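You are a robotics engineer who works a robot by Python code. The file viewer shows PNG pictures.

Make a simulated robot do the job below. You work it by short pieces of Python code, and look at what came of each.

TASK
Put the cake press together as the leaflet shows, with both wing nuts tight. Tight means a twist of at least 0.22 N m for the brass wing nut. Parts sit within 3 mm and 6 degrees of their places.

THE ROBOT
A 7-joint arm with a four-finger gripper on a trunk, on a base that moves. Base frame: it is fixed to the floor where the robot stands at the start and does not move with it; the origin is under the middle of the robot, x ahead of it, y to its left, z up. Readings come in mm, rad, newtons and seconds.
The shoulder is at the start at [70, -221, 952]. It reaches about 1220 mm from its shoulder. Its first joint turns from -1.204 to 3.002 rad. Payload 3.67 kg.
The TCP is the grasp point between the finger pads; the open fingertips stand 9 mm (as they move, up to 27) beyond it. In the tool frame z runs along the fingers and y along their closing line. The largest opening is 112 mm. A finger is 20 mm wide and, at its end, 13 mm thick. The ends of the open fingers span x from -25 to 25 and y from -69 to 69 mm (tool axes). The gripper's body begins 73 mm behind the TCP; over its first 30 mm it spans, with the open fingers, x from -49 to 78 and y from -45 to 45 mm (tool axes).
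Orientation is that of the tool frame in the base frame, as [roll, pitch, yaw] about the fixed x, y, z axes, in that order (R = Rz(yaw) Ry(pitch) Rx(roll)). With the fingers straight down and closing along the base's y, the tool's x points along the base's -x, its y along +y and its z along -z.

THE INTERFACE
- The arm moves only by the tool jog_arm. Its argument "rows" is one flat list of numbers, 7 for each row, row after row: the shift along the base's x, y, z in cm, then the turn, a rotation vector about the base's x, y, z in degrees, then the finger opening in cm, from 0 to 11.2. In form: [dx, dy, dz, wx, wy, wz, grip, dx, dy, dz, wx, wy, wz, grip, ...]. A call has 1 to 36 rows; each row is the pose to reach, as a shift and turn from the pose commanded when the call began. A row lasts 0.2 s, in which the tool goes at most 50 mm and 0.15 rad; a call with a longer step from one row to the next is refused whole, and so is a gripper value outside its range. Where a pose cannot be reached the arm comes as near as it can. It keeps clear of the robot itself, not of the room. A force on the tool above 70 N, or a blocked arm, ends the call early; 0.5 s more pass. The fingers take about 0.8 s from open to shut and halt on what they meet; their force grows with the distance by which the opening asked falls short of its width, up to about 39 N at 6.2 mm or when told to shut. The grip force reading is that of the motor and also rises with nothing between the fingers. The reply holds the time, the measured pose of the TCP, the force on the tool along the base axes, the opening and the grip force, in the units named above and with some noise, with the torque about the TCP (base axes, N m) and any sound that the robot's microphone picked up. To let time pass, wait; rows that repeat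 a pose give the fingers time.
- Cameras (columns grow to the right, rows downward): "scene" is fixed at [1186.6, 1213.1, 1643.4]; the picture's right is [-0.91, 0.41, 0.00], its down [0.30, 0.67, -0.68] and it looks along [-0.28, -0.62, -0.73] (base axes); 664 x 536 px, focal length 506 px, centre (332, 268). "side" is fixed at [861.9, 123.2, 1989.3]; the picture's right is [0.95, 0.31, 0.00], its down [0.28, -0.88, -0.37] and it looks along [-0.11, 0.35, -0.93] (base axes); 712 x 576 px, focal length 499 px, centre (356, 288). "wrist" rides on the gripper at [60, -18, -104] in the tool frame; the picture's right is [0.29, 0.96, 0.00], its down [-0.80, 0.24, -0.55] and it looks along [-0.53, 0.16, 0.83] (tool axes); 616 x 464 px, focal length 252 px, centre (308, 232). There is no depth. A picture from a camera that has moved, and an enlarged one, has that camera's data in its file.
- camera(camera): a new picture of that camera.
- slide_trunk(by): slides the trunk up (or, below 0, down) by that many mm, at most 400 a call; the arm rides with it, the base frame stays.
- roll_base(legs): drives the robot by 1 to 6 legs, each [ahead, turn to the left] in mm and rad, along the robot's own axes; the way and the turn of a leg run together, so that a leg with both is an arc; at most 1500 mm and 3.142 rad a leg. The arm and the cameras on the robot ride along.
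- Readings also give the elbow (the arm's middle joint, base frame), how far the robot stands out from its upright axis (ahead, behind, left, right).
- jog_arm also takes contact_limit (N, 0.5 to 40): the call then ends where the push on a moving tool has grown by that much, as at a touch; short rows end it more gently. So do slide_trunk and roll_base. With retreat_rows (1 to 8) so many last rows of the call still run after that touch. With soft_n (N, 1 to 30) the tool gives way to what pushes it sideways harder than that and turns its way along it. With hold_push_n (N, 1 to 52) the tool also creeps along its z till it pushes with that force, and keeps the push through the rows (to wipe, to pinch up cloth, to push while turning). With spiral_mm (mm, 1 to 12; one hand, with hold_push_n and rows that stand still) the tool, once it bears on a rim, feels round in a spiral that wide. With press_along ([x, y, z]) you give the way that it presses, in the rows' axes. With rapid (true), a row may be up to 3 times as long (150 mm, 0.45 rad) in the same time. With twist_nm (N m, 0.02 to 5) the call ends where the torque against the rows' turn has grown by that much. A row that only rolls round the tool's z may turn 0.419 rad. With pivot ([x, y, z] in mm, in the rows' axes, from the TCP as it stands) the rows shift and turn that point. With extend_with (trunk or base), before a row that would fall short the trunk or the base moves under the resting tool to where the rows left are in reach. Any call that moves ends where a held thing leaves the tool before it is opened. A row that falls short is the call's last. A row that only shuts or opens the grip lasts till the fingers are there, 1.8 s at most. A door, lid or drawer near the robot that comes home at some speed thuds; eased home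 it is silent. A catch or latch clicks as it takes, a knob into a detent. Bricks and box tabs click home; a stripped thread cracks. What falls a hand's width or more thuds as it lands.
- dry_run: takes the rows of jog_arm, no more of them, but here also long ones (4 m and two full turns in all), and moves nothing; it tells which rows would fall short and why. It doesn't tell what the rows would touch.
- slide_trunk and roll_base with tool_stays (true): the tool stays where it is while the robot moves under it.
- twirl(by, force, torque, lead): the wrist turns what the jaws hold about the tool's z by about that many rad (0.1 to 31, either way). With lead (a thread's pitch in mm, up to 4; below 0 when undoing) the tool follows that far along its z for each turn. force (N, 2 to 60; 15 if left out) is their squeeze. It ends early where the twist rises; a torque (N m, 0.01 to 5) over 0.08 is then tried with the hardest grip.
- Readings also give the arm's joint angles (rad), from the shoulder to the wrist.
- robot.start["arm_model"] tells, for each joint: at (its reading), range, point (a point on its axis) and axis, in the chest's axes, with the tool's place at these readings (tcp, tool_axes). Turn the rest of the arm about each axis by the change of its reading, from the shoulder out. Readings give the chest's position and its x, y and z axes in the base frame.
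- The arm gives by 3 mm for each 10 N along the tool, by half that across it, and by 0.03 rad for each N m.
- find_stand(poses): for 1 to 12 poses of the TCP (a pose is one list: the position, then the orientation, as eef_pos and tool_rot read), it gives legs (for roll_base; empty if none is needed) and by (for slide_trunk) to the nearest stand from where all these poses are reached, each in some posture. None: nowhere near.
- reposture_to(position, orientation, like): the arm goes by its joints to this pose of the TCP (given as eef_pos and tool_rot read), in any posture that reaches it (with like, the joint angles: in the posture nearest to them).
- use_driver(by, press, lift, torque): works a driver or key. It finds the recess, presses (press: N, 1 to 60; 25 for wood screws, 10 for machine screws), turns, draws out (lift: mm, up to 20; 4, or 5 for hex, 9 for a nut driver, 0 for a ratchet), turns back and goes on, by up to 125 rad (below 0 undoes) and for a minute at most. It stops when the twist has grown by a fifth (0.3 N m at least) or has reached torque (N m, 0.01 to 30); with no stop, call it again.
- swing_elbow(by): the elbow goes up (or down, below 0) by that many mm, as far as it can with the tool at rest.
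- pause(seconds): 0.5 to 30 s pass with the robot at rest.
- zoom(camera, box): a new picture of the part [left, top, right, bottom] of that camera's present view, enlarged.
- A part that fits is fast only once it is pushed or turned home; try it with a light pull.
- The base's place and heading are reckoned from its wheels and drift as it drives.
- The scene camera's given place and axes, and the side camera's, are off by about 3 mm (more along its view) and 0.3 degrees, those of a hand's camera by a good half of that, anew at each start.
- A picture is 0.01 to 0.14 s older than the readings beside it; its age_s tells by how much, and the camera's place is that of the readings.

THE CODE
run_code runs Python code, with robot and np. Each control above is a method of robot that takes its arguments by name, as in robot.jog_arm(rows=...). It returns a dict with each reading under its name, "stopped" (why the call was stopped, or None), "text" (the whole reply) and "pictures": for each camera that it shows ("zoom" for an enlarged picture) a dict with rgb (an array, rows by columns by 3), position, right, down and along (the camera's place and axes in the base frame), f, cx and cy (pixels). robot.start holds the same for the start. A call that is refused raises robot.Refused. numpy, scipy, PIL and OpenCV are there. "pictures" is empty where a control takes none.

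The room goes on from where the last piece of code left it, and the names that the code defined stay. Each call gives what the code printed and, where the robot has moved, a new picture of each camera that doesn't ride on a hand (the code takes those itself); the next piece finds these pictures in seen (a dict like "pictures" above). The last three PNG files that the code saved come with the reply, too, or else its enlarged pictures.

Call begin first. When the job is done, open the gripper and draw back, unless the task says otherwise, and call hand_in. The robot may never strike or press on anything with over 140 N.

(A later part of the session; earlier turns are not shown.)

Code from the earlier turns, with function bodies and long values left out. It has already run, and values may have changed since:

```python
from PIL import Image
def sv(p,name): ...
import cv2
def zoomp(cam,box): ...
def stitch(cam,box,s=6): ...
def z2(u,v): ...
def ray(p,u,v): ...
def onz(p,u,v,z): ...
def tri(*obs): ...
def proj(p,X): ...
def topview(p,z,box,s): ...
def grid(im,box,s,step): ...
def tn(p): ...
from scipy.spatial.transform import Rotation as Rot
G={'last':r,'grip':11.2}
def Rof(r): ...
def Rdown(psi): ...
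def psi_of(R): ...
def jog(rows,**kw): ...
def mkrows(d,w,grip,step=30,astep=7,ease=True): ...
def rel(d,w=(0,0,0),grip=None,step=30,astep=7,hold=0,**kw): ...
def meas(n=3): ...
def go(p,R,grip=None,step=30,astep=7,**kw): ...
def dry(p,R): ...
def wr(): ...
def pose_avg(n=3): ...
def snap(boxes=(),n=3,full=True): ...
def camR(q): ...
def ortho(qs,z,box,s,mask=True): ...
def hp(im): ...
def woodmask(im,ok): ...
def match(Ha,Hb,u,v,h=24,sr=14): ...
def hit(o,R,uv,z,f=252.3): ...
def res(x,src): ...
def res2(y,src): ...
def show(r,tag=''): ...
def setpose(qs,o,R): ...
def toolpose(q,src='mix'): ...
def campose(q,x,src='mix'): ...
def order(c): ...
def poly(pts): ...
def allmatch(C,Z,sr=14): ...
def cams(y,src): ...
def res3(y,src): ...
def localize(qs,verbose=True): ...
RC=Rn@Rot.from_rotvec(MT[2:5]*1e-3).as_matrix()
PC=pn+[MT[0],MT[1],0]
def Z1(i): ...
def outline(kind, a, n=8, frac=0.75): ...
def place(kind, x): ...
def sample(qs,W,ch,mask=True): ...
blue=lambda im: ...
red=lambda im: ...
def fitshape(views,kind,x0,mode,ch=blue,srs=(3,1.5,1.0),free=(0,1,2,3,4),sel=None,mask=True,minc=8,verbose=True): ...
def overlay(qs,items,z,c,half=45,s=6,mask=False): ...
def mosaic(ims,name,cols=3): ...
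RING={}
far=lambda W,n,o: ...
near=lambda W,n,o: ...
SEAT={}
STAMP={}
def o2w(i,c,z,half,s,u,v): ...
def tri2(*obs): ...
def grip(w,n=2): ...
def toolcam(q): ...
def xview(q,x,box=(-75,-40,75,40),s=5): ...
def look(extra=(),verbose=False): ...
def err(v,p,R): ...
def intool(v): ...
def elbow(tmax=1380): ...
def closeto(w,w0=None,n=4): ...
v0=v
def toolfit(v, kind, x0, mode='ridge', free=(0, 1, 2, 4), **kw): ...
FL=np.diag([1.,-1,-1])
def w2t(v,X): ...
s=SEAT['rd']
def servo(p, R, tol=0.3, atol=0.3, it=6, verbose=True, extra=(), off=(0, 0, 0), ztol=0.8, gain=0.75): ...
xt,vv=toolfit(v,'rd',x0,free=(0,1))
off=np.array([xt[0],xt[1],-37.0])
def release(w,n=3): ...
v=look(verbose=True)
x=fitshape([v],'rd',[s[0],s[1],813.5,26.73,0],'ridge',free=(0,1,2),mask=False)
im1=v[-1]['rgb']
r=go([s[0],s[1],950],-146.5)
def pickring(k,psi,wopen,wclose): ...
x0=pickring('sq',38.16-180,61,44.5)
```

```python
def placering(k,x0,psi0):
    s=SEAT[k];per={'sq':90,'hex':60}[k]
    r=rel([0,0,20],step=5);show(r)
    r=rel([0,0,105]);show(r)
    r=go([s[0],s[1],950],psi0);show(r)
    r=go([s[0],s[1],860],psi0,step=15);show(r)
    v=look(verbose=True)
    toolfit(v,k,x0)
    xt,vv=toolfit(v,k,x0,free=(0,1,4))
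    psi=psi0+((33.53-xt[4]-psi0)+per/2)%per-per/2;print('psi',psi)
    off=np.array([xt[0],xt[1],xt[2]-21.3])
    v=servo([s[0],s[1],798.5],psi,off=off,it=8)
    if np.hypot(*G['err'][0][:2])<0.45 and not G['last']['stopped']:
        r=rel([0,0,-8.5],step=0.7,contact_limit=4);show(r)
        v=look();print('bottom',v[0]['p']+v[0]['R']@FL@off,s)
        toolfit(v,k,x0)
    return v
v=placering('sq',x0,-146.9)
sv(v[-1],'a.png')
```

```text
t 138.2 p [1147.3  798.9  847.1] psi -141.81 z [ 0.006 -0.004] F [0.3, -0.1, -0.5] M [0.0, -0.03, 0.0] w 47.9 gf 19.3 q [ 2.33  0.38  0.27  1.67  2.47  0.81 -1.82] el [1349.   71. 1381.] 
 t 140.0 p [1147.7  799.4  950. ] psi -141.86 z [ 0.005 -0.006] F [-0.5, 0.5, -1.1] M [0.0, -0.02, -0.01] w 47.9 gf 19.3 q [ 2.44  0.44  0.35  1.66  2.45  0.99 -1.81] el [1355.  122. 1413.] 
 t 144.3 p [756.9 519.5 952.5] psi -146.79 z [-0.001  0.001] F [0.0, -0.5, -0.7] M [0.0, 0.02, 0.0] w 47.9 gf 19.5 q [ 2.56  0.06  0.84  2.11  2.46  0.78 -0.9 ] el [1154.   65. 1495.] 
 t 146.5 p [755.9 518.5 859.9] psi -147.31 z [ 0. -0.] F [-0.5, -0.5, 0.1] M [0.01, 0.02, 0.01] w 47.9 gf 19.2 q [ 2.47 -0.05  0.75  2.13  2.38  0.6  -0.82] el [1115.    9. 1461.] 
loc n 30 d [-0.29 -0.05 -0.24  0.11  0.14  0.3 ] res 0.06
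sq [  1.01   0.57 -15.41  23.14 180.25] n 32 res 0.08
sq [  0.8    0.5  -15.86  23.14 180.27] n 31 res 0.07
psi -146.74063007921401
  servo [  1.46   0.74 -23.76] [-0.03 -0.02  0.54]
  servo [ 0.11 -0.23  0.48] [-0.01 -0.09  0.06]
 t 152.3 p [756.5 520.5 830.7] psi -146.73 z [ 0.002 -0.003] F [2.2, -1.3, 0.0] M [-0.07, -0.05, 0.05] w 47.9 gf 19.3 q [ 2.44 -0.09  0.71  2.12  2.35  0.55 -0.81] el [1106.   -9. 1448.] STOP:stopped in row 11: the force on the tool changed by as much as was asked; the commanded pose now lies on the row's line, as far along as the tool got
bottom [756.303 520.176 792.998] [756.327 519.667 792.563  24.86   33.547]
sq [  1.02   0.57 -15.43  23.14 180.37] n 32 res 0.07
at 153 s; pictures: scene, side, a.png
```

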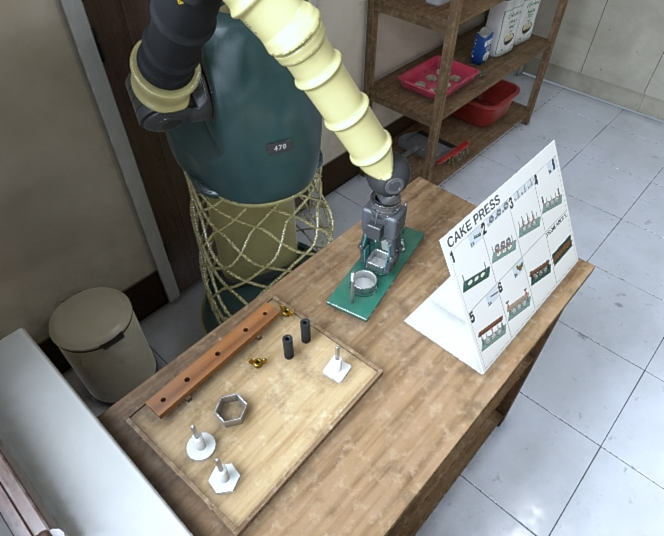

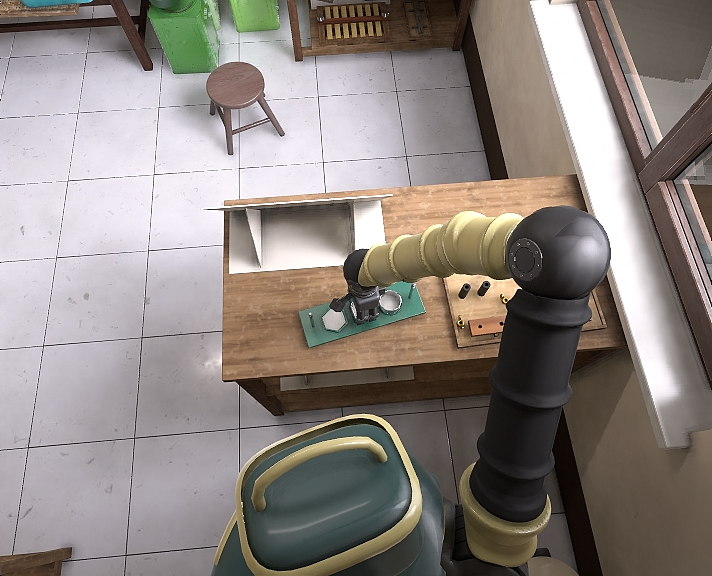

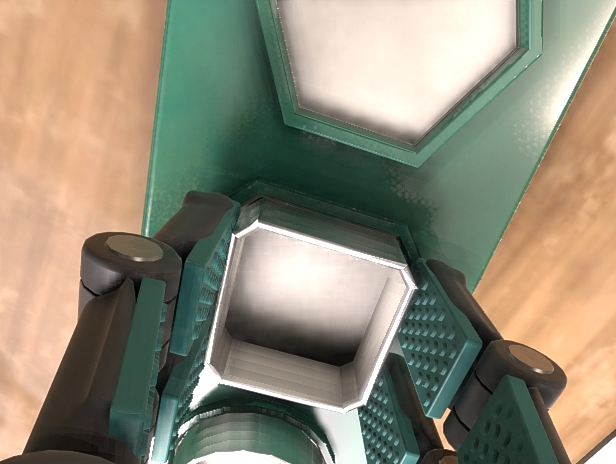

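```python
r=rel([0.2,-0.4,-0.8],step=0.4,contact_limit=4);show(r)
r=release(59);show(r)
r=rel([0,0,30],step=6);show(r)
s=SEAT['sq']
v=look(verbose=True);x=fitshape([v],'sq',[s[0],s[1],813.8,23.14,33.5],'ridge',free=(0,1,2,4),mask=False);print(s)
fitshape([v],'hex',SEAT['hex'],'down',ch=red,sel=far,minc=30,free=(0,1,4),mask=False);print(SEAT['hex'])
im1=v[-1]['rgb']
r=go([s[0],s[1],950],-146.5);show(r)
x0=pickring('hex',138.47-270,64,47.7)
mosaic([im1,G['v'][-1]['rgb']],'a.png',2)
```

```text
t 153.8 p [756.4 520.5 830.7] psi -146.73 z [ 0.002 -0.003] F [2.5, -2.0, -0.3] M [-0.06, -0.09, 0.01] w 47.9 gf 19.0 q [ 2.44 -0.09  0.71  2.12  2.35  0.55 -0.81] el [1106.   -9. 1448.] 
 t 155.4 p [756.  520.  830.2] psi -146.79 z [-0.002 -0.004] F [-0.1, 0.0, -0.4] M [0.01, 0.0, 0.0] w 58.9 gf 0.1 q [ 2.44 -0.09  0.71  2.13  2.35  0.55 -0.81] el [1106.   -9. 1448.] 
 t 157.1 p [758.4 519.4 860.3] psi -146.79 z [-0.002 -0.004] F [0.0, -0.6, 0.6] M [-0.01, -0.03, 0.04] w 58.9 gf 0.1 q [ 2.46 -0.04  0.75  2.13  2.36  0.61 -0.82] el [1122.   10. 1459.] 
loc n 34 d [-0.11  0.82  0.09  0.31 -0.07  1.88] res 0.05
sq [756.23 519.91 814.28  23.14  33.89] n 32 res 0.05
[756.327 519.667 792.563  24.86   33.547]
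hex [694.86 478.84 792.61  26.37  33.59] n 26 res 0.04
[694.669 478.813 792.608  26.366  33.525]
 t 158.9 p [755.9 520.5 948.8] psi -146.73 z [-0.002  0.008] F [0.1, 0.5, 0.4] M [-0.01, -0.04, 0.0] w 58.9 gf 0.0 q [ 2.55  0.06  0.84  2.11  2.44  0.78 -0.89] el [1154.   62. 1494.] 
 t 163.0 p [1177.6  722.4  951.4] psi -131.55 z [ 0.006 -0.002] F [-0.1, 0.8, -0.7] M [0.0, -0.03, 0.02] w 64.2 gf 0.1 q [ 2.49  0.69  0.47  1.86  2.17  1.09 -1.79] el [1432.  215. 1382.] 
elbow [1432.  215. 1382.] [1320.  166. 1469.] None
 t 166.3 p [1176.4  725.   847.7] psi -131.38 z [-0.002 -0.003] F [-0.2, -0.1, 0.4] M [0.01, -0.02, 0.0] w 64.2 gf 0.0 q [ 2.44  0.45  0.2   1.87  2.39  0.73 -1.96] el [1365.  128. 1410.] 
  servo [ 0.45 -0.37 -0.36] [ 0.05 -0.19 -0.05]
hex [1178.08  723.8   810.79   24.67   18.56] n 48 res 0.08
  servo [  0.45  -0.61 -22.35] [ 0.05 -0.18 -0.06]
  servo [-0.44 -0.51 -0.41] [ 0.13 -0.23 -0.11]
  servo [-0.35  0.28  0.04] [ 0.07 -0.2  -0.13]
 t 172.3 p [1177.3  723.6  825.7] psi -131.38 z [0.005 0.001] F [0.2, -0.9, 1.1] M [-0.04, -0.05, -0.01] w 51.0 gf 18.9 q [ 2.4   0.45  0.2   1.87  2.37  0.7  -1.93] el [1367.  111. 1400.] 
hex [1178.7   723.98  810.79   24.67   19.03] n 48 res 0.09
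[ -0.819   0.717 -14.687  24.665 150.417]
at 173 s; pictures: scene, side, a.png
```

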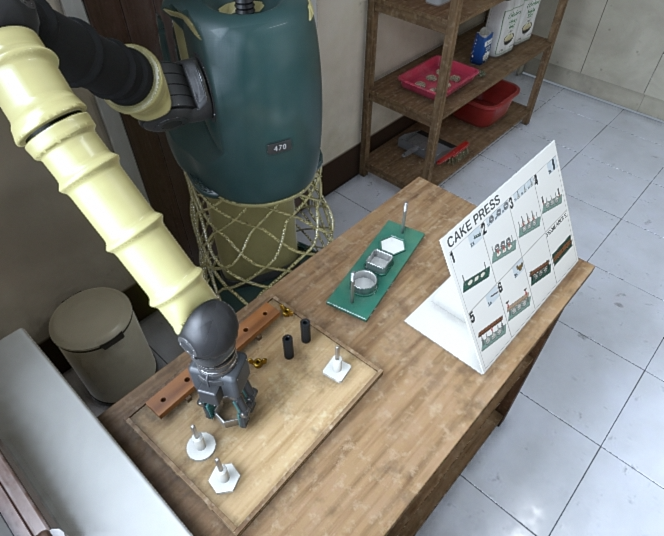

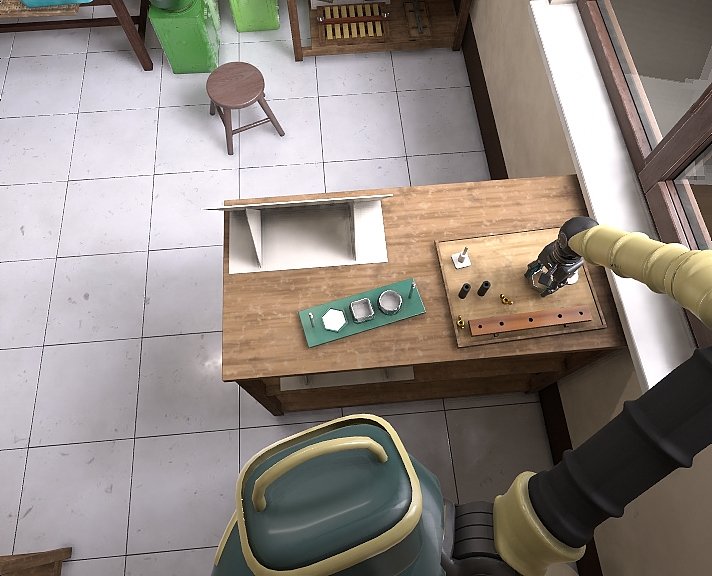

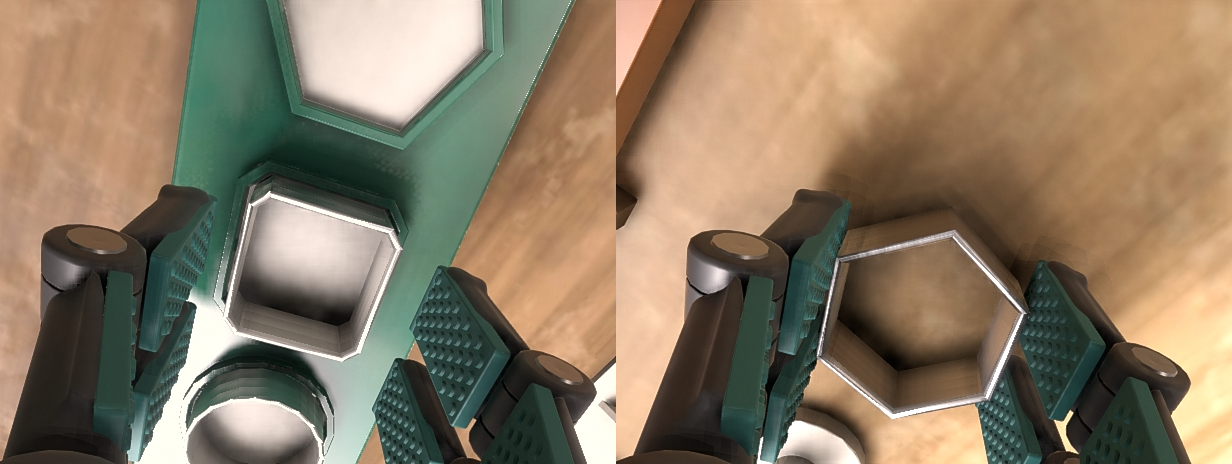

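```python
v=placering('hex',x0,-116.9)
sv(v[-1],'a.png')
```

```text
t 174.2 p [1176.8  724.8  844.6] psi -131.38 z [0.005 0.001] F [-0.4, 0.0, -0.1] M [-0.02, -0.01, 0.04] w 51.0 gf 18.5 q [ 2.44  0.45  0.2   1.87  2.38  0.73 -1.94] el [1362.  126. 1409.] 
 t 175.9 p [1175.9  722.3  949.7] psi -131.38 z [0.005 0.001] F [-0.2, 0.8, -1.1] M [-0.03, -0.04, 0.01] w 51.0 gf 19.0 q [ 2.58  0.47  0.23  1.86  2.44  0.9  -1.99] el [1352.  179. 1450.] 
 t 180.3 p [694.6 479.7 951.3] psi -117.00 z [ 0.001 -0.004] F [0.2, -0.7, -1.3] M [0.01, -0.02, 0.0] w 51.0 gf 19.0 q [ 2.54 -0.02  0.95  2.08  2.46  0.79 -1.3 ] el [1114.   47. 1492.] 
 t 182.5 p [696.  480.2 861.6] psi -116.88 z [-0.001  0.006] F [-0.1, -0.2, -0.6] M [-0.02, -0.02, -0.04] w 51.0 gf 19.1 q [ 2.47 -0.14  0.85  2.11  2.36  0.61 -1.22] el [1072.   -2. 1458.] 
loc n 51 d [-0.69 -0.36  0.25 -0.05  0.33 -0.5 ] res 0.04
hex [ -0.71   0.79 -14.8   24.67 150.63] n 39 res 0.04
hex [ -0.64   0.83 -14.69  24.67 150.66] n 39 res 0.05
psi -117.12620074950735
  servo [ -1.39  -1.31 -26.16] [-0.35 -0.11 -0.21]
  servo [-0.17  0.34  0.39] [ 0.01 -0.12 -0.21]
  servo [ 0.61 -0.18 -0.26] [ 0.   -0.13 -0.19]
  servo [-0.21 -0.12  0.51] [-0.06 -0.18  0.21]
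 t 190.3 p [695.8 478.2 828.6] psi -117.28 z [-0.002  0.001] F [-0.7, 0.3, 0.2] M [-0.04, 0.0, -0.01] w 51.0 gf 19.0 q [ 2.44 -0.18  0.82  2.11  2.35  0.55 -1.2 ] el [1051.  -20. 1444.] STOP:stopped in row 12: the force on the tool changed by as much as was asked; the commanded pose now lies on the row's line, as far along as the tool got
bottom [695.242 479.235 792.756] [694.669 478.813 792.608  26.366  33.525]
hex [ -0.92   0.68 -15.06  24.67 150.6 ] n 42 res 0.05
at 191 s; pictures: scene, side, a.png
```

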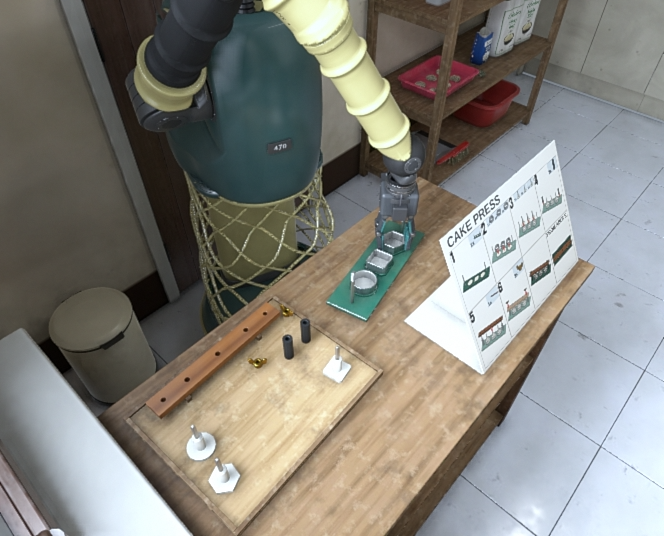

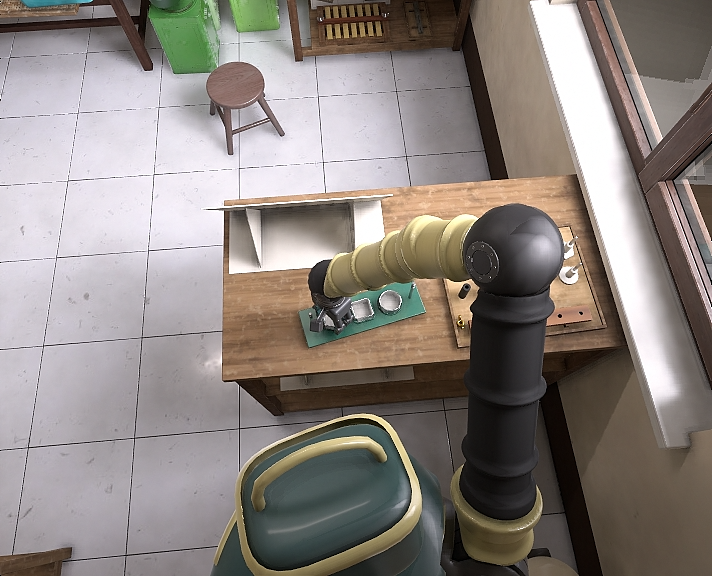

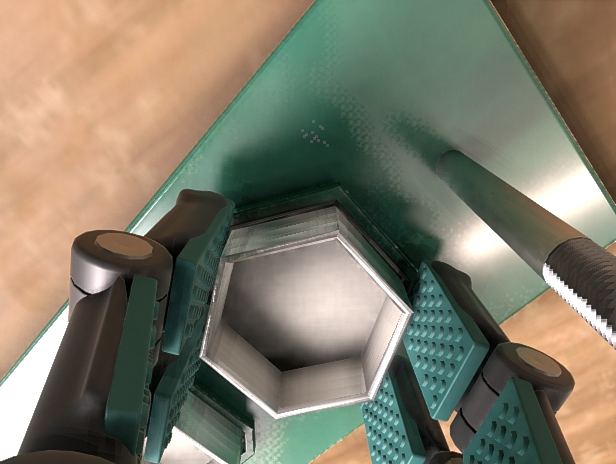

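```python
r=release(60);show(r)
r=rel([0,0,30],step=6);show(r)
s=SEAT['hex']
r=go([s[0],s[1],950],-117);show(r)
r=go([760,505,940],-100,grip=100);show(r);va=look(verbose=True)
r=go([790,545,940],-165,grip=100);show(r);vb=look(verbose=True)
RP={}
for k in RING:
    RP[k]=fitshape([va,vb],k,[*SEAT[k][:2],813.9,RING[k][3],33.5],'ridge',free=(0,1,2,4),mask=False);print('   seat',SEAT[k])
mosaic([overlay(va,[place(k,RP[k])[0]],RP[k][2],RP[k][:2]) for k in RP],'a.png')
c=STAMP['sq'];psi=c[4]-180
r=go([c[0],c[1],950],psi,grip=40);show(r);elbow()
v=look(verbose=True);fitshape([v],'sq',c,'down',ch=blue,minc=15,free=(0,1,4),mask=False);print(c)
sv(v[-1],'b.png')
```

```text
t 192.4 p [695.9 478.7 828.1] psi -117.28 z [-0.001  0.   ] F [0.8, -1.1, -0.2] M [-0.02, 0.01, 0.02] w 59.8 gf 0.1 q [ 2.44 -0.18  0.82  2.1   2.35  0.55 -1.2 ] el [1052.  -21. 1444.] 
 t 194.1 p [695.  479.4 858.3] psi -117.28 z [-0.001  0.   ] F [0.3, 0.4, -0.3] M [0.0, 0.02, 0.0] w 59.8 gf 0.1 q [ 2.46 -0.13  0.86  2.11  2.36  0.61 -1.21] el [1075.   -7. 1460.] 
 t 195.7 p [692.7 478.1 949.7] psi -116.94 z [-0.001  0.003] F [0.3, 0.5, 1.1] M [-0.04, 0.0, -0.03] w 59.8 gf 0.1 q [ 2.54 -0.02  0.96  2.09  2.44  0.79 -1.27] el [1116.   39. 1490.] 
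 t 197.3 p [762.5 504.5 941.9] psi -99.98 z [ 0.002 -0.002] F [0.0, -0.7, -0.3] M [0.01, -0.05, 0.02] w 99.6 gf 0.2 q [ 2.48  0.12  0.92  2.15  2.31  0.83 -1.56] el [1196.   50. 1468.] 
loc n 160 d [-0.5  -0.26 -1.18  0.04 -0.8   0.14] res 0.03
 t 200.4 p [789.4 545.7 939.2] psi -165.18 z [ 0.004 -0.001] F [0.5, -0.9, 0.1] M [0.0, -0.01, 0.01] w 99.6 gf 0.0 q [ 2.54  0.09  0.77  2.1   2.45  0.76 -0.65] el [1173.   61. 1488.] 
loc n 108 d [-0.1   0.37  0.37 -0.56  0.5  -0.15] res 0.04
rd [818.45 560.62 813.91  26.73  33.5 ] n 95 res 0.15
   seat [818.036 560.567 792.495  28.505   0.   ]
sq [756.15 520.   813.68  23.14  33.73] n 64 res 0.08
   seat [756.327 519.667 792.563  24.86   33.547]
hex [695.11 479.3  813.79  24.67  33.33] n 59 res 0.05
   seat [694.669 478.813 792.608  26.366  33.525]
 t 203.2 p [967.5 727.5 950.3] psi -148.45 z [-0.002 -0.002] F [-0.7, 0.1, -0.6] M [0.02, -0.01, 0.0] w 40.0 gf 0.0 q [ 2.38  0.4   0.65  1.83  2.28  1.   -1.26] el [1337.   91. 1408.] 
loc n 143 d [ 0.09 -0.31  0.28  0.02 -0.05  0.86] res 0.04
sq [967.97 728.26 798.35  20.95  31.55] n 29 res 0.03
[967.933 728.253 798.352  20.953  31.44 ]
at 204 s; pictures: scene, side, a.png, b.png
```

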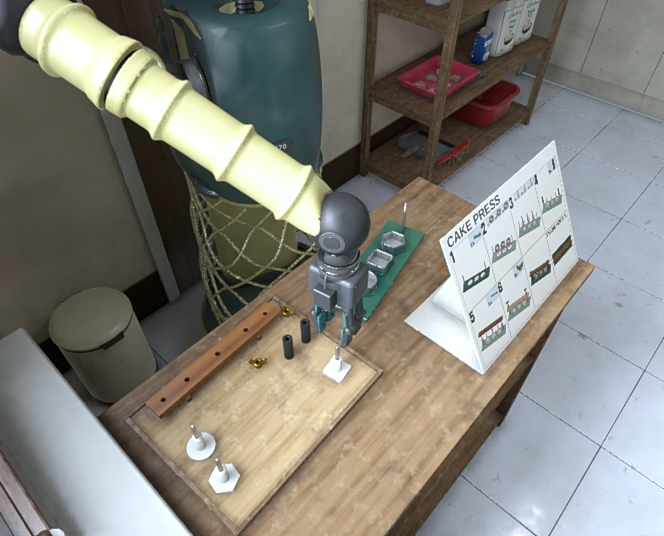

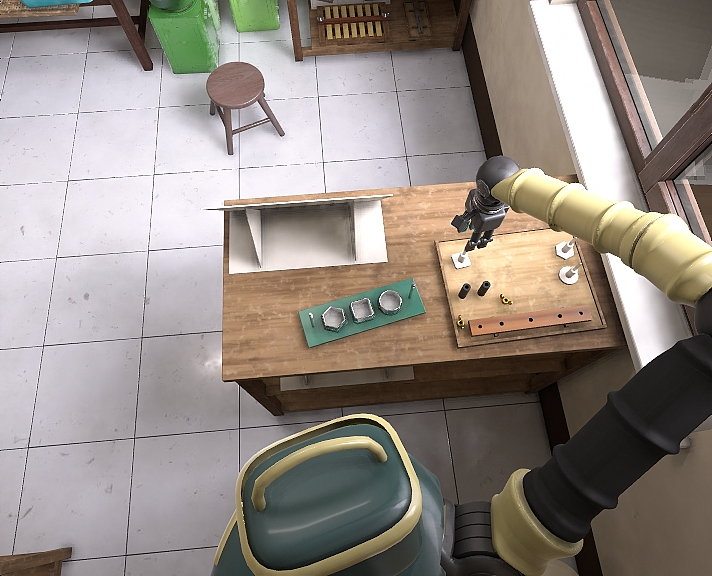

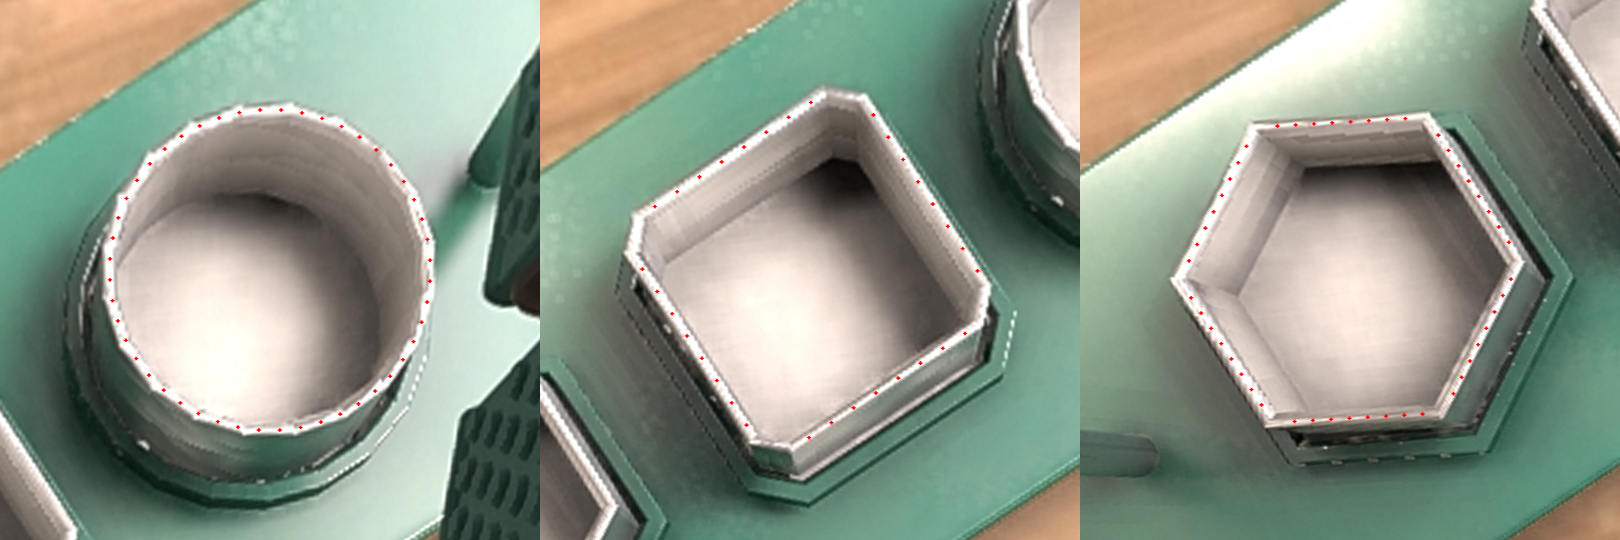

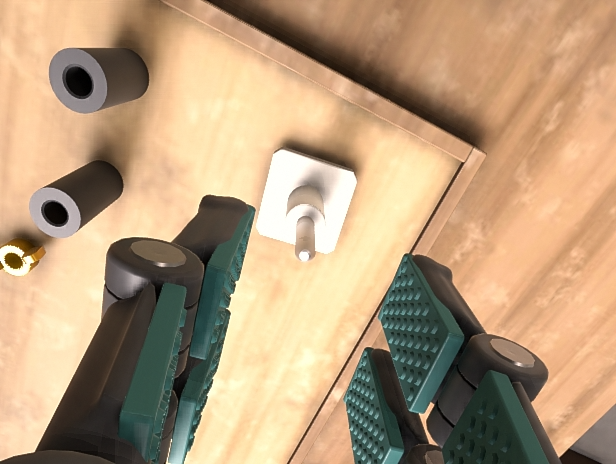

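```python
r=go([c[0],c[1],870],psi,grip=30,step=15);show(r)
v=servo([c[0],c[1],843],psi,tol=.4,atol=.25,it=5,off=(0,.55,0))
r=closeto(12);show(r)
r=closeto(8,n=1);show(r)
v=look(extra=[[230,110,390,230]]);print(v[0]['p'])
x=fitshape([v],'sq',c,'down',ch=blue,minc=15,free=(0,1,4),mask=False)
mosaic([v[-1]['rgb'],overlay(v,[place('sq',x)[0]],x[2],x[:2])],'a.png',2)
```

```text
t 205.6 p [967.9 728.6 869.3] psi -148.57 z [-0.002  0.001] F [-0.6, 0.3, 0.1] M [0.03, 0.0, -0.01] w 30.0 gf 0.1 q [ 2.3   0.36  0.6   1.85  2.21  0.88 -1.22] el [1336.   50. 1380.] 
  servo [ -0.3   -0.1  -26.12] [-0.1  -0.07 -0.08]
  servo [ 0.38 -0.15 -0.47] [-0.13 -0.1  -0.05]
  servo [ 0.38 -0.15 -0.51] [-0.13 -0.07 -0.05]
  servo [-0.27 -0.53  0.51] [-0.09 -0.11 -0.06]
  servo [ 0.05  0.21 -0.1 ] [-0.15 -0.09 -0.03]
 t 213.3 p [967.6 728.9 843.2] psi -148.57 z [-0.004  0.002] F [0.1, 0.1, 1.3] M [0.0, 0.0, 0.0] w 15.3 gf 14.3 q [ 2.26  0.36  0.59  1.85  2.18  0.85 -1.2 ] el [1336.   39. 1366.] 
 t 214.3 p [968.1 728.1 843.3] psi -148.57 z [-0.004  0.002] F [0.8, -0.7, 0.3] M [0.01, -0.02, 0.0] w 15.3 gf 38.9 q [ 2.26  0.36  0.59  1.85  2.18  0.84 -1.2 ] el [1336.   39. 1366.] 
[967.82  727.943 842.684]
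sq [966.64 725.51 798.35  20.95  31.3 ] n 14 res 0.02
at 215 s; pictures: scene, side, a.png
```

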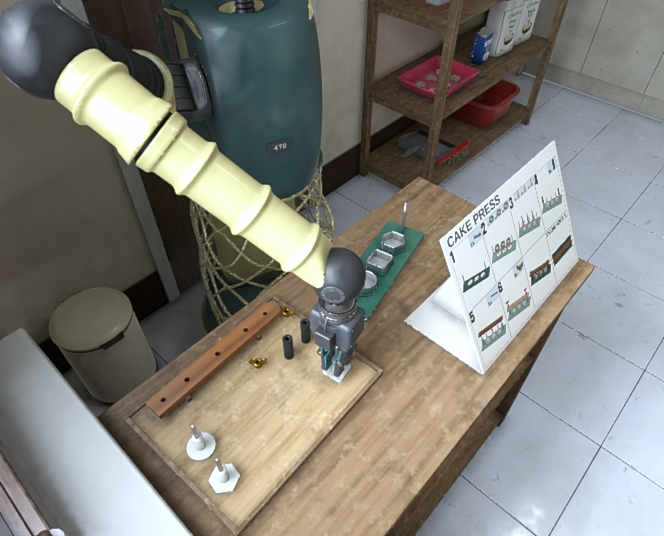

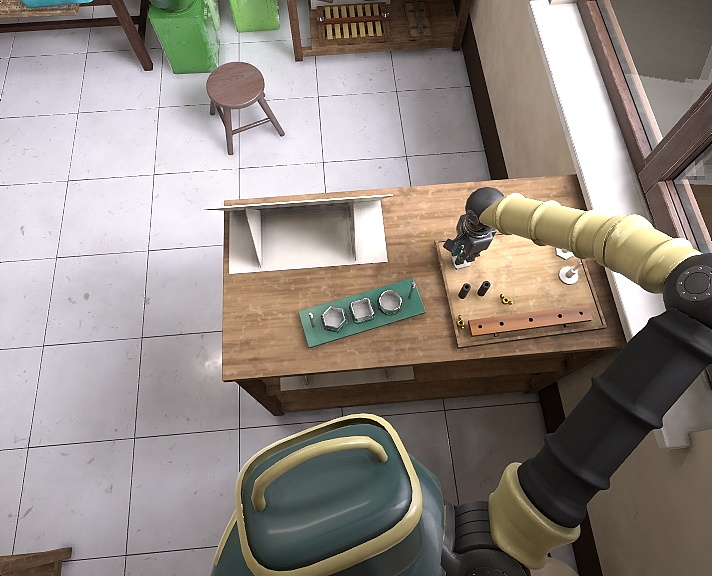

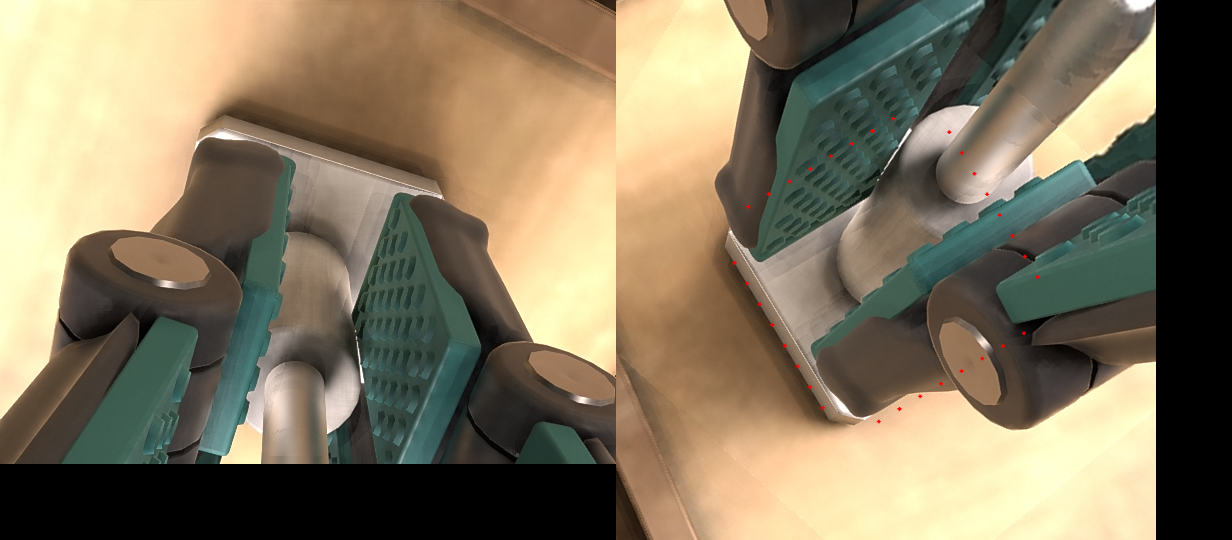

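```python
def circ(c,z,rad,n=40):
    t=np.linspace(0,2*np.pi,n,endpoint=False);return np.c_[c[0]+rad*np.cos(t),c[1]+rad*np.sin(t),np.full(n,z)]
def draw(q,items,sc=2):
    im=cv2.resize(q['rgb'],None,fx=sc,fy=sc,interpolation=cv2.INTER_CUBIC)
    for W in items:
        for u,v_ in proj(q,W): cv2.circle(im,(int(round((u*sc-.5)*16)),int(round((v_*sc-.5)*16))),24,(255,0,0),-1,cv2.LINE_AA,4)
    return im
def stampmodel(k,c,dz=0):
    c=np.array(c,float);a=c.copy();b=c.copy();b[2]=c[2]-8.9
    return [place(k,a)[0],place(k,b)[0],circ(c,c[2],8),circ(c,c[2]+34.8,8),circ(c,c[2]+34.8,4,20),circ(c,c[2]+72.8,2,12)]
q=setpose([zoomp('wrist',[200,120,420,285])],v[0]['position'],camR(v[0]))[0]
Image.fromarray(draw(q,stampmodel('sq',c))).save('a.png')
```

```text
at 215 s; pictures: a.png
```

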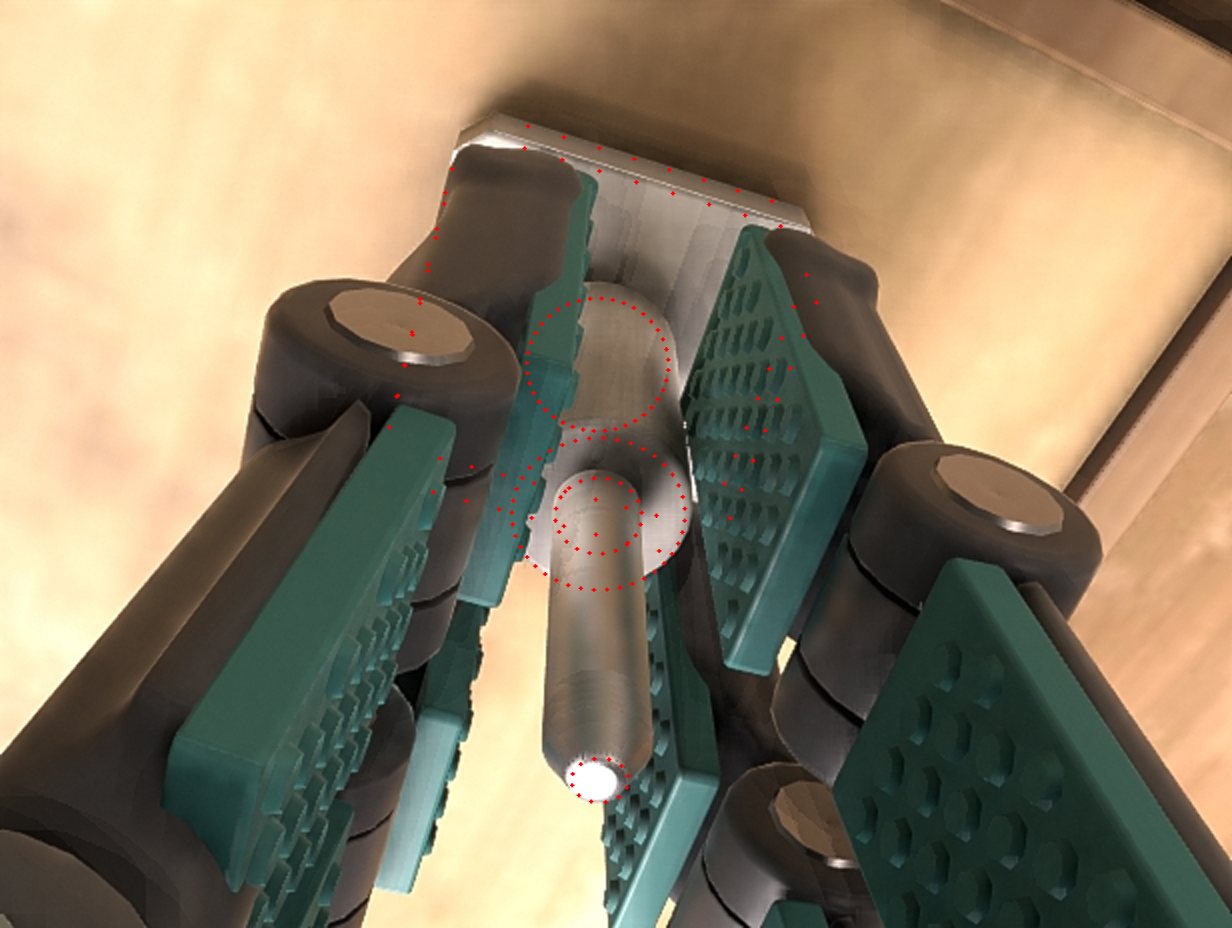

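```python
xs0=np.r_[w2t(v,c[:3]),c[3],c[4]-psi_of(v[0]['R'])];print(xs0)
r=rel([0,0,15],step=4);show(r)
def handpic(box=(200,120,420,285)):
    q=zoomp('wrist',[float(b) for b in box]);return setpose([q],FL@PC,FL@RC)[0]
q=handpic()
Image.fromarray(draw(q,stampmodel('sq',xs0))).save('a.png')
def fixzoom(cam,X,half=25):
    q0=seen[cam] if cam in seen else robot.start['pictures'][cam]
    u,v_=proj(q0,np.array(X))[0];W,H=q0['rgb'].shape[1::-1]
    return zoomp(cam,[u-half*W/H,v_-half,u+half*W/H,v_+half])
sv(fixzoom('scene',[960,738,835],45),'b.png')
```

```text
[ -0.351  -0.017 -44.332  20.953 179.957]
 t 216.1 p [967.3 727.9 858.6] psi -148.57 z [-0.004  0.002] F [-0.1, 0.3, -0.4] M [0.02, 0.01, -0.03] w 15.3 gf 39.1 q [ 2.28  0.36  0.6   1.85  2.2   0.86 -1.21] el [1336.   47. 1372.]
at 216 s; pictures: scene, side, a.png, b.png
```

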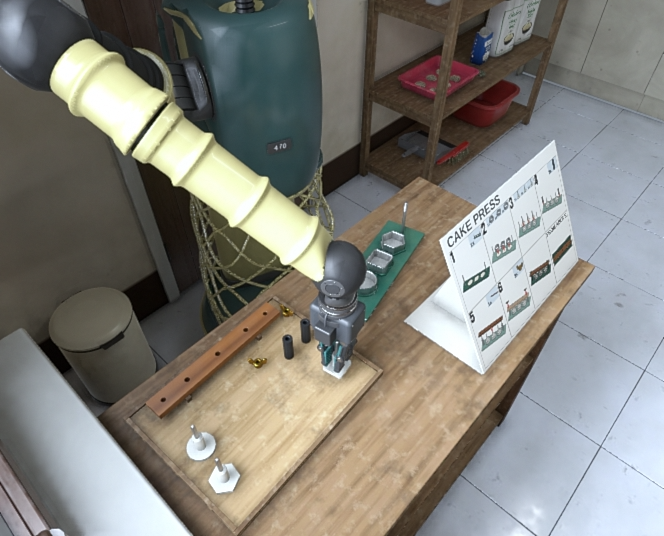

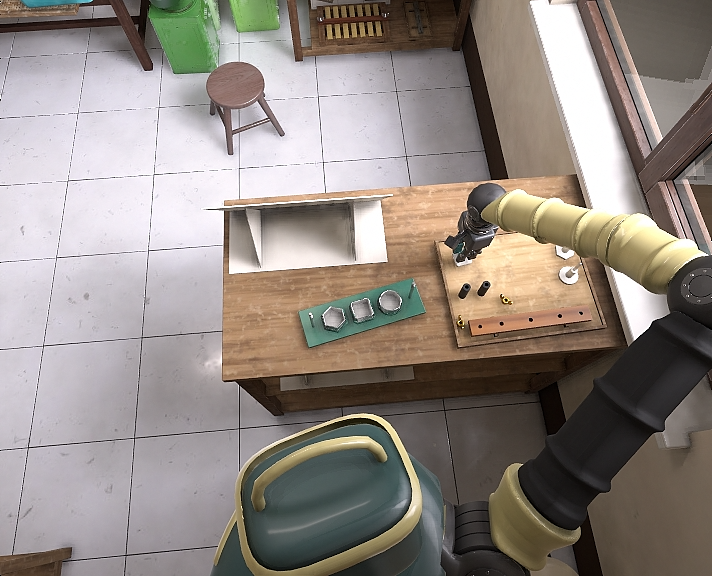

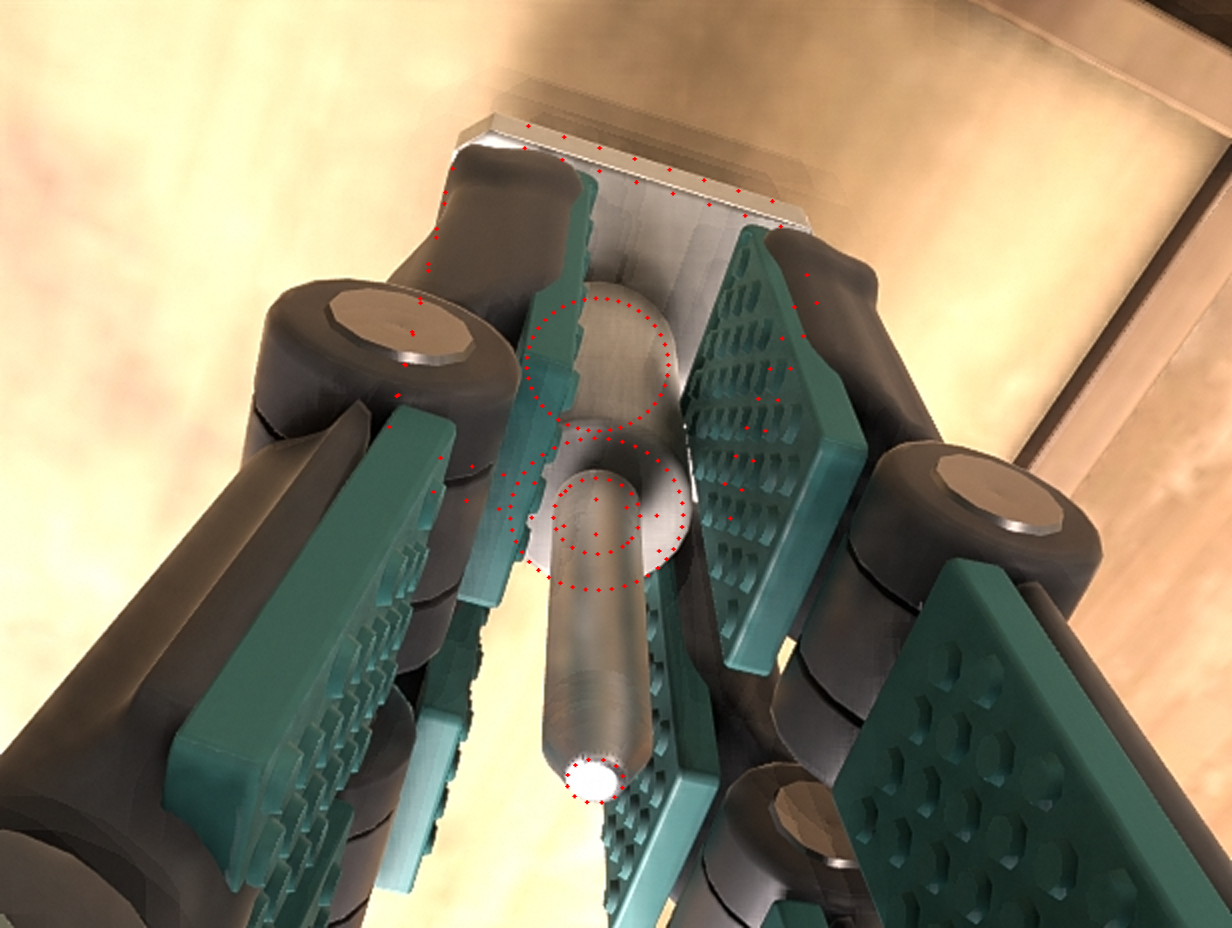

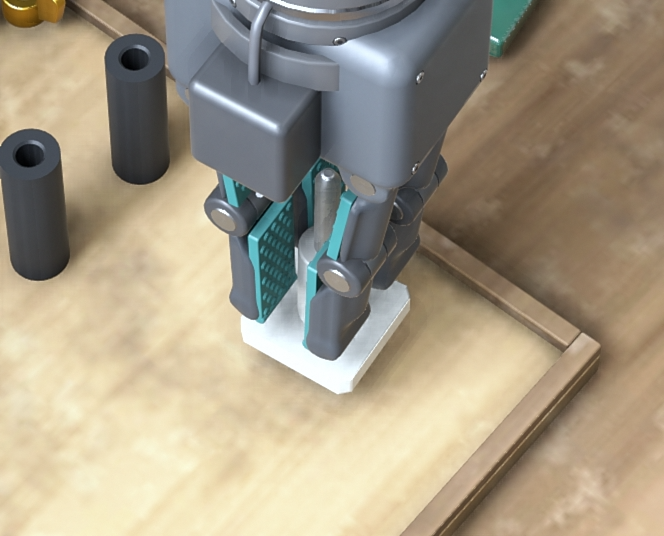

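```python
def cl(q,u,v_,z,sc=2): return onz(q,u/sc,v_/sc,z)
zt=xs0[2]
a=cl(q,494,130,zt+.3);b=cl(q,808,224,zt+.3);print(a,b,(a+b)/2-[20.95,0,0],np.degrees(np.arctan2(*(b-a)[:2])))
a=cl(q,495,113,zt-8.6);b=cl(q,804,208,zt-8.6);print(a,b,(a+b)/2-[20.95,0,0])
print('tip',cl(q,594,781,zt+73.1))
print('pin base front',cl(q,598,469,zt+35.1),'boss base',cl(q,603,283,zt+.3),'boss top',cl(q,603,428,zt+35.1))
def gridov(qs,z,c,half=28,s=16):
    box=(c[0]-half,c[1]-half,c[0]+half,c[1]+half)
    return grid(ortho(qs,z,box,s,False)[0],box,s,5)
q2=handpic((240,130,380,235))
mosaic([gridov([q,q2],zt+.3,(5,0)),gridov([q],zt+35.1,(0,0),14,32)],'a.png',2)
```

```text
[ 21.56   17.617 -44.032] [ 21.761 -16.78  -44.032] [  0.711   0.419 -44.032] 179.66524494461126
[ 20.978  17.939 -52.932] [ 20.989 -17.761 -52.932] [  0.034   0.089 -52.932]
tip [-0.104  0.142 28.768]
pin base front [ 4.563  1.329 -9.232] boss base [  9.264   2.242 -44.032] boss top [ 8.583  2.067 -9.232]
at 216 s; pictures: a.png
```

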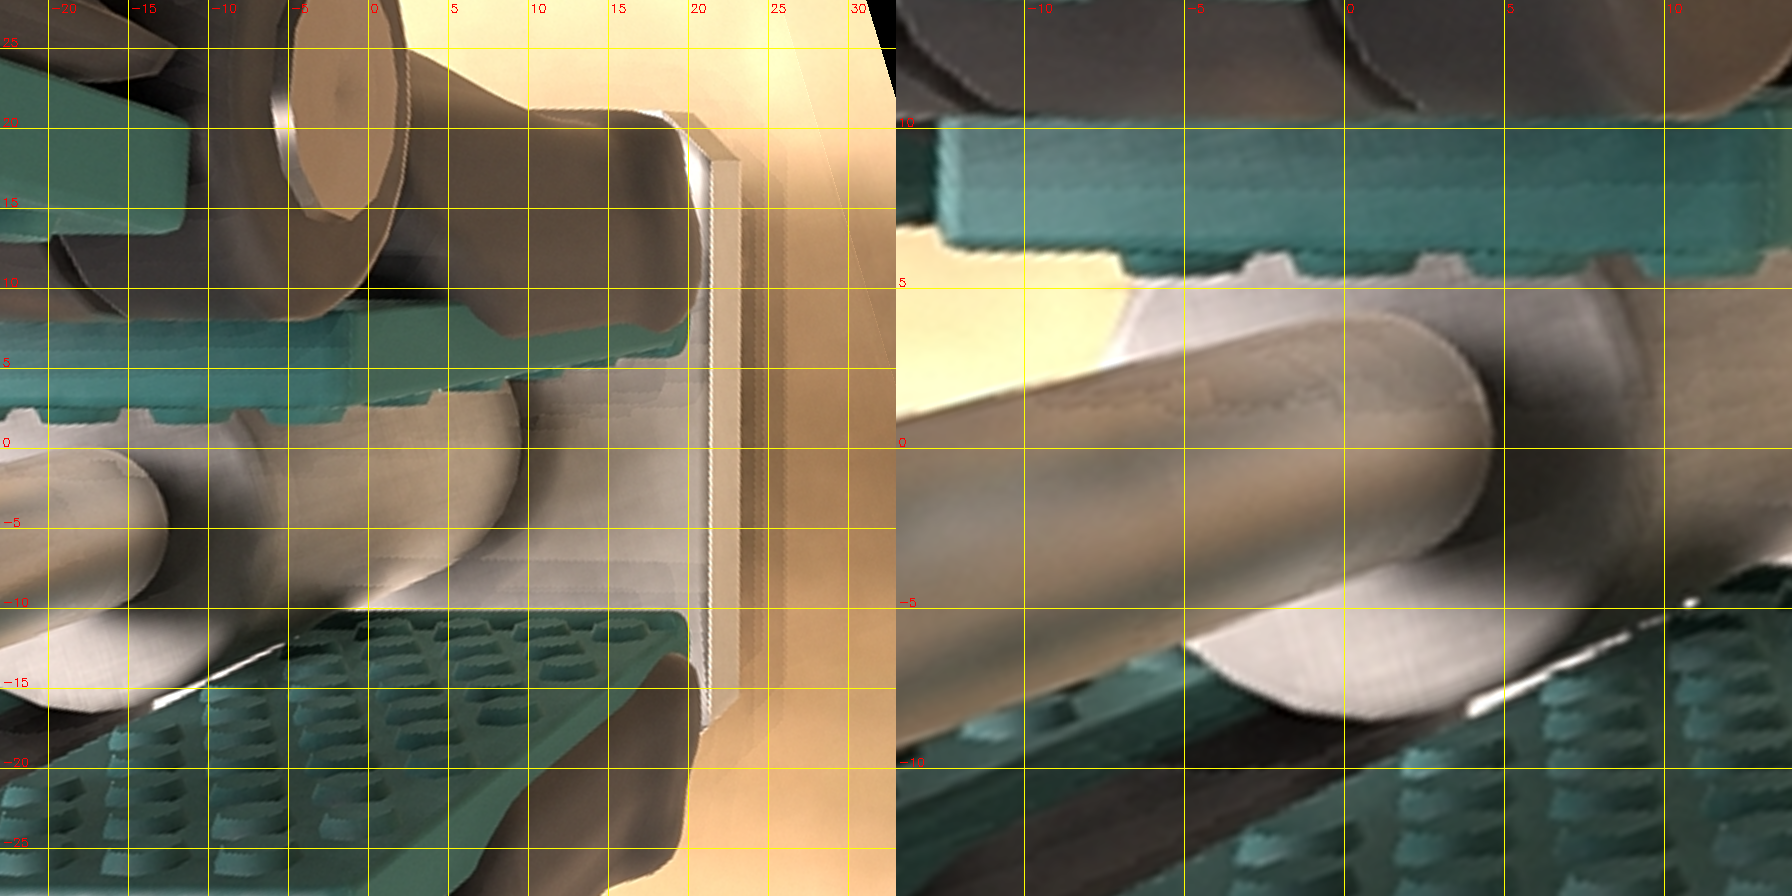

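```python
def placestamp(k,off,psi):
    s=(SEAT[k][:2]+RP[k][:2])/2
    r=go([*G['last']['eef_pos'][:2],968],Rof(G['last']));show(r)
    r=go([s[0],s[1],968],psi);show(r)
    r=go([s[0],s[1],890],psi,step=15);show(r)
    v=servo([s[0],s[1],816.5],psi,off=off,it=8)
    if np.hypot(*G['err'][0][:2])<0.5 and not G['last']['stopped']:
        r=rel([0,0,-7],step=0.8,contact_limit=4);show(r)
        v=look();b=v[0]['p']+v[0]['R']@FL@off;print('bottom',b,s)
        if r['stopped']: return v
        r=rel([*(SEAT[k][:2]-b[:2])*.7,796-b[2]],step=2,contact_limit=4);show(r)
        v=look();b=v[0]['p']+v[0]['R']@FL@off;print('bottom',b,s)
        if r['stopped']: return v
        r=rel([*(SEAT[k][:2]-b[:2])*.7,790.5-b[2]],step=.7,contact_limit=4);show(r)
        v=look();b=v[0]['p']+v[0]['R']@FL@off;print('bottom',b,s)
    return v
off=np.array([0.6,0.2,xs0[2]-8.9])
v=placestamp('sq',off,33.65-180)
sv(v[-1],'a.png')
```

```text
t 217.9 p [968.2 729.7 967.4] psi -148.57 z [-0.003  0.   ] F [-0.1, -0.3, -0.8] M [-0.02, 0.01, -0.01] w 15.3 gf 38.8 q [ 2.4   0.41  0.67  1.83  2.29  1.03 -1.27] el [1336.   96. 1412.] 
 t 220.8 p [756.6 517.4 969.4] psi -146.22 z [ 0.009 -0.001] F [-0.3, 0.0, 0.0] M [0.02, 0.03, 0.03] w 15.3 gf 38.9 q [ 2.54  0.1   0.89  2.1   2.42  0.85 -0.86] el [1176.   67. 1489.] 
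 t 222.8 p [754.5 521.1 887.9] psi -146.22 z [-0.001 -0.002] F [-0.8, -0.4, -1.1] M [-0.02, 0.04, 0.01] w 15.3 gf 38.7 q [ 2.46  0.02  0.81  2.12  2.32  0.7  -0.8 ] el [1150.   17. 1460.] 
  servo [  2.5   -1.28 -18.17] [-0.04 -0.08 -0.15]
  servo [-0.24  0.62 -0.79] [-0.08 -0.15 -0.13]
  servo [ 0.01  0.1  -0.45] [-0.07 -0.15 -0.14]
 t 228.6 p [757.6 519.7 863.5] psi -146.22 z [-0.001 -0.002] F [0.3, -0.9, -1.2] M [-0.01, 0.03, -0.02] w 15.3 gf 39.0 q [ 2.44 -0.01  0.78  2.13  2.3   0.65 -0.78] el [1142.    8. 1453.] 
bottom [756.428 519.806 810.483] [756.239 519.833]
 t 231.1 p [757.  520.8 850. ] psi -146.22 z [-0.001 -0.002] F [-0.4, -0.1, 0.3] M [0.0, -0.02, -0.03] w 15.3 gf 38.6 q [ 2.42 -0.03  0.76  2.13  2.28  0.62 -0.77] el [1133.   -2. 1446.] 
bottom [756.841 519.76  795.672] [756.239 519.833]
 t 233.5 p [758.3 519.8 845.6] psi -146.22 z [-0.001 -0.002] F [-0.7, 0.0, 0.5] M [0.05, 0.06, -0.02] w 15.3 gf 38.8 q [ 2.42 -0.03  0.76  2.13  2.27  0.61 -0.76] el [1135.   -6. 1448.] STOP:stopped in row 8: the force on the tool changed by as much as was asked; the commanded pose now lies on the row's line, as far along as the tool got
bottom [756.84  520.598 792.642] [756.239 519.833]
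at 234 s; pictures: scene, side, a.png
```

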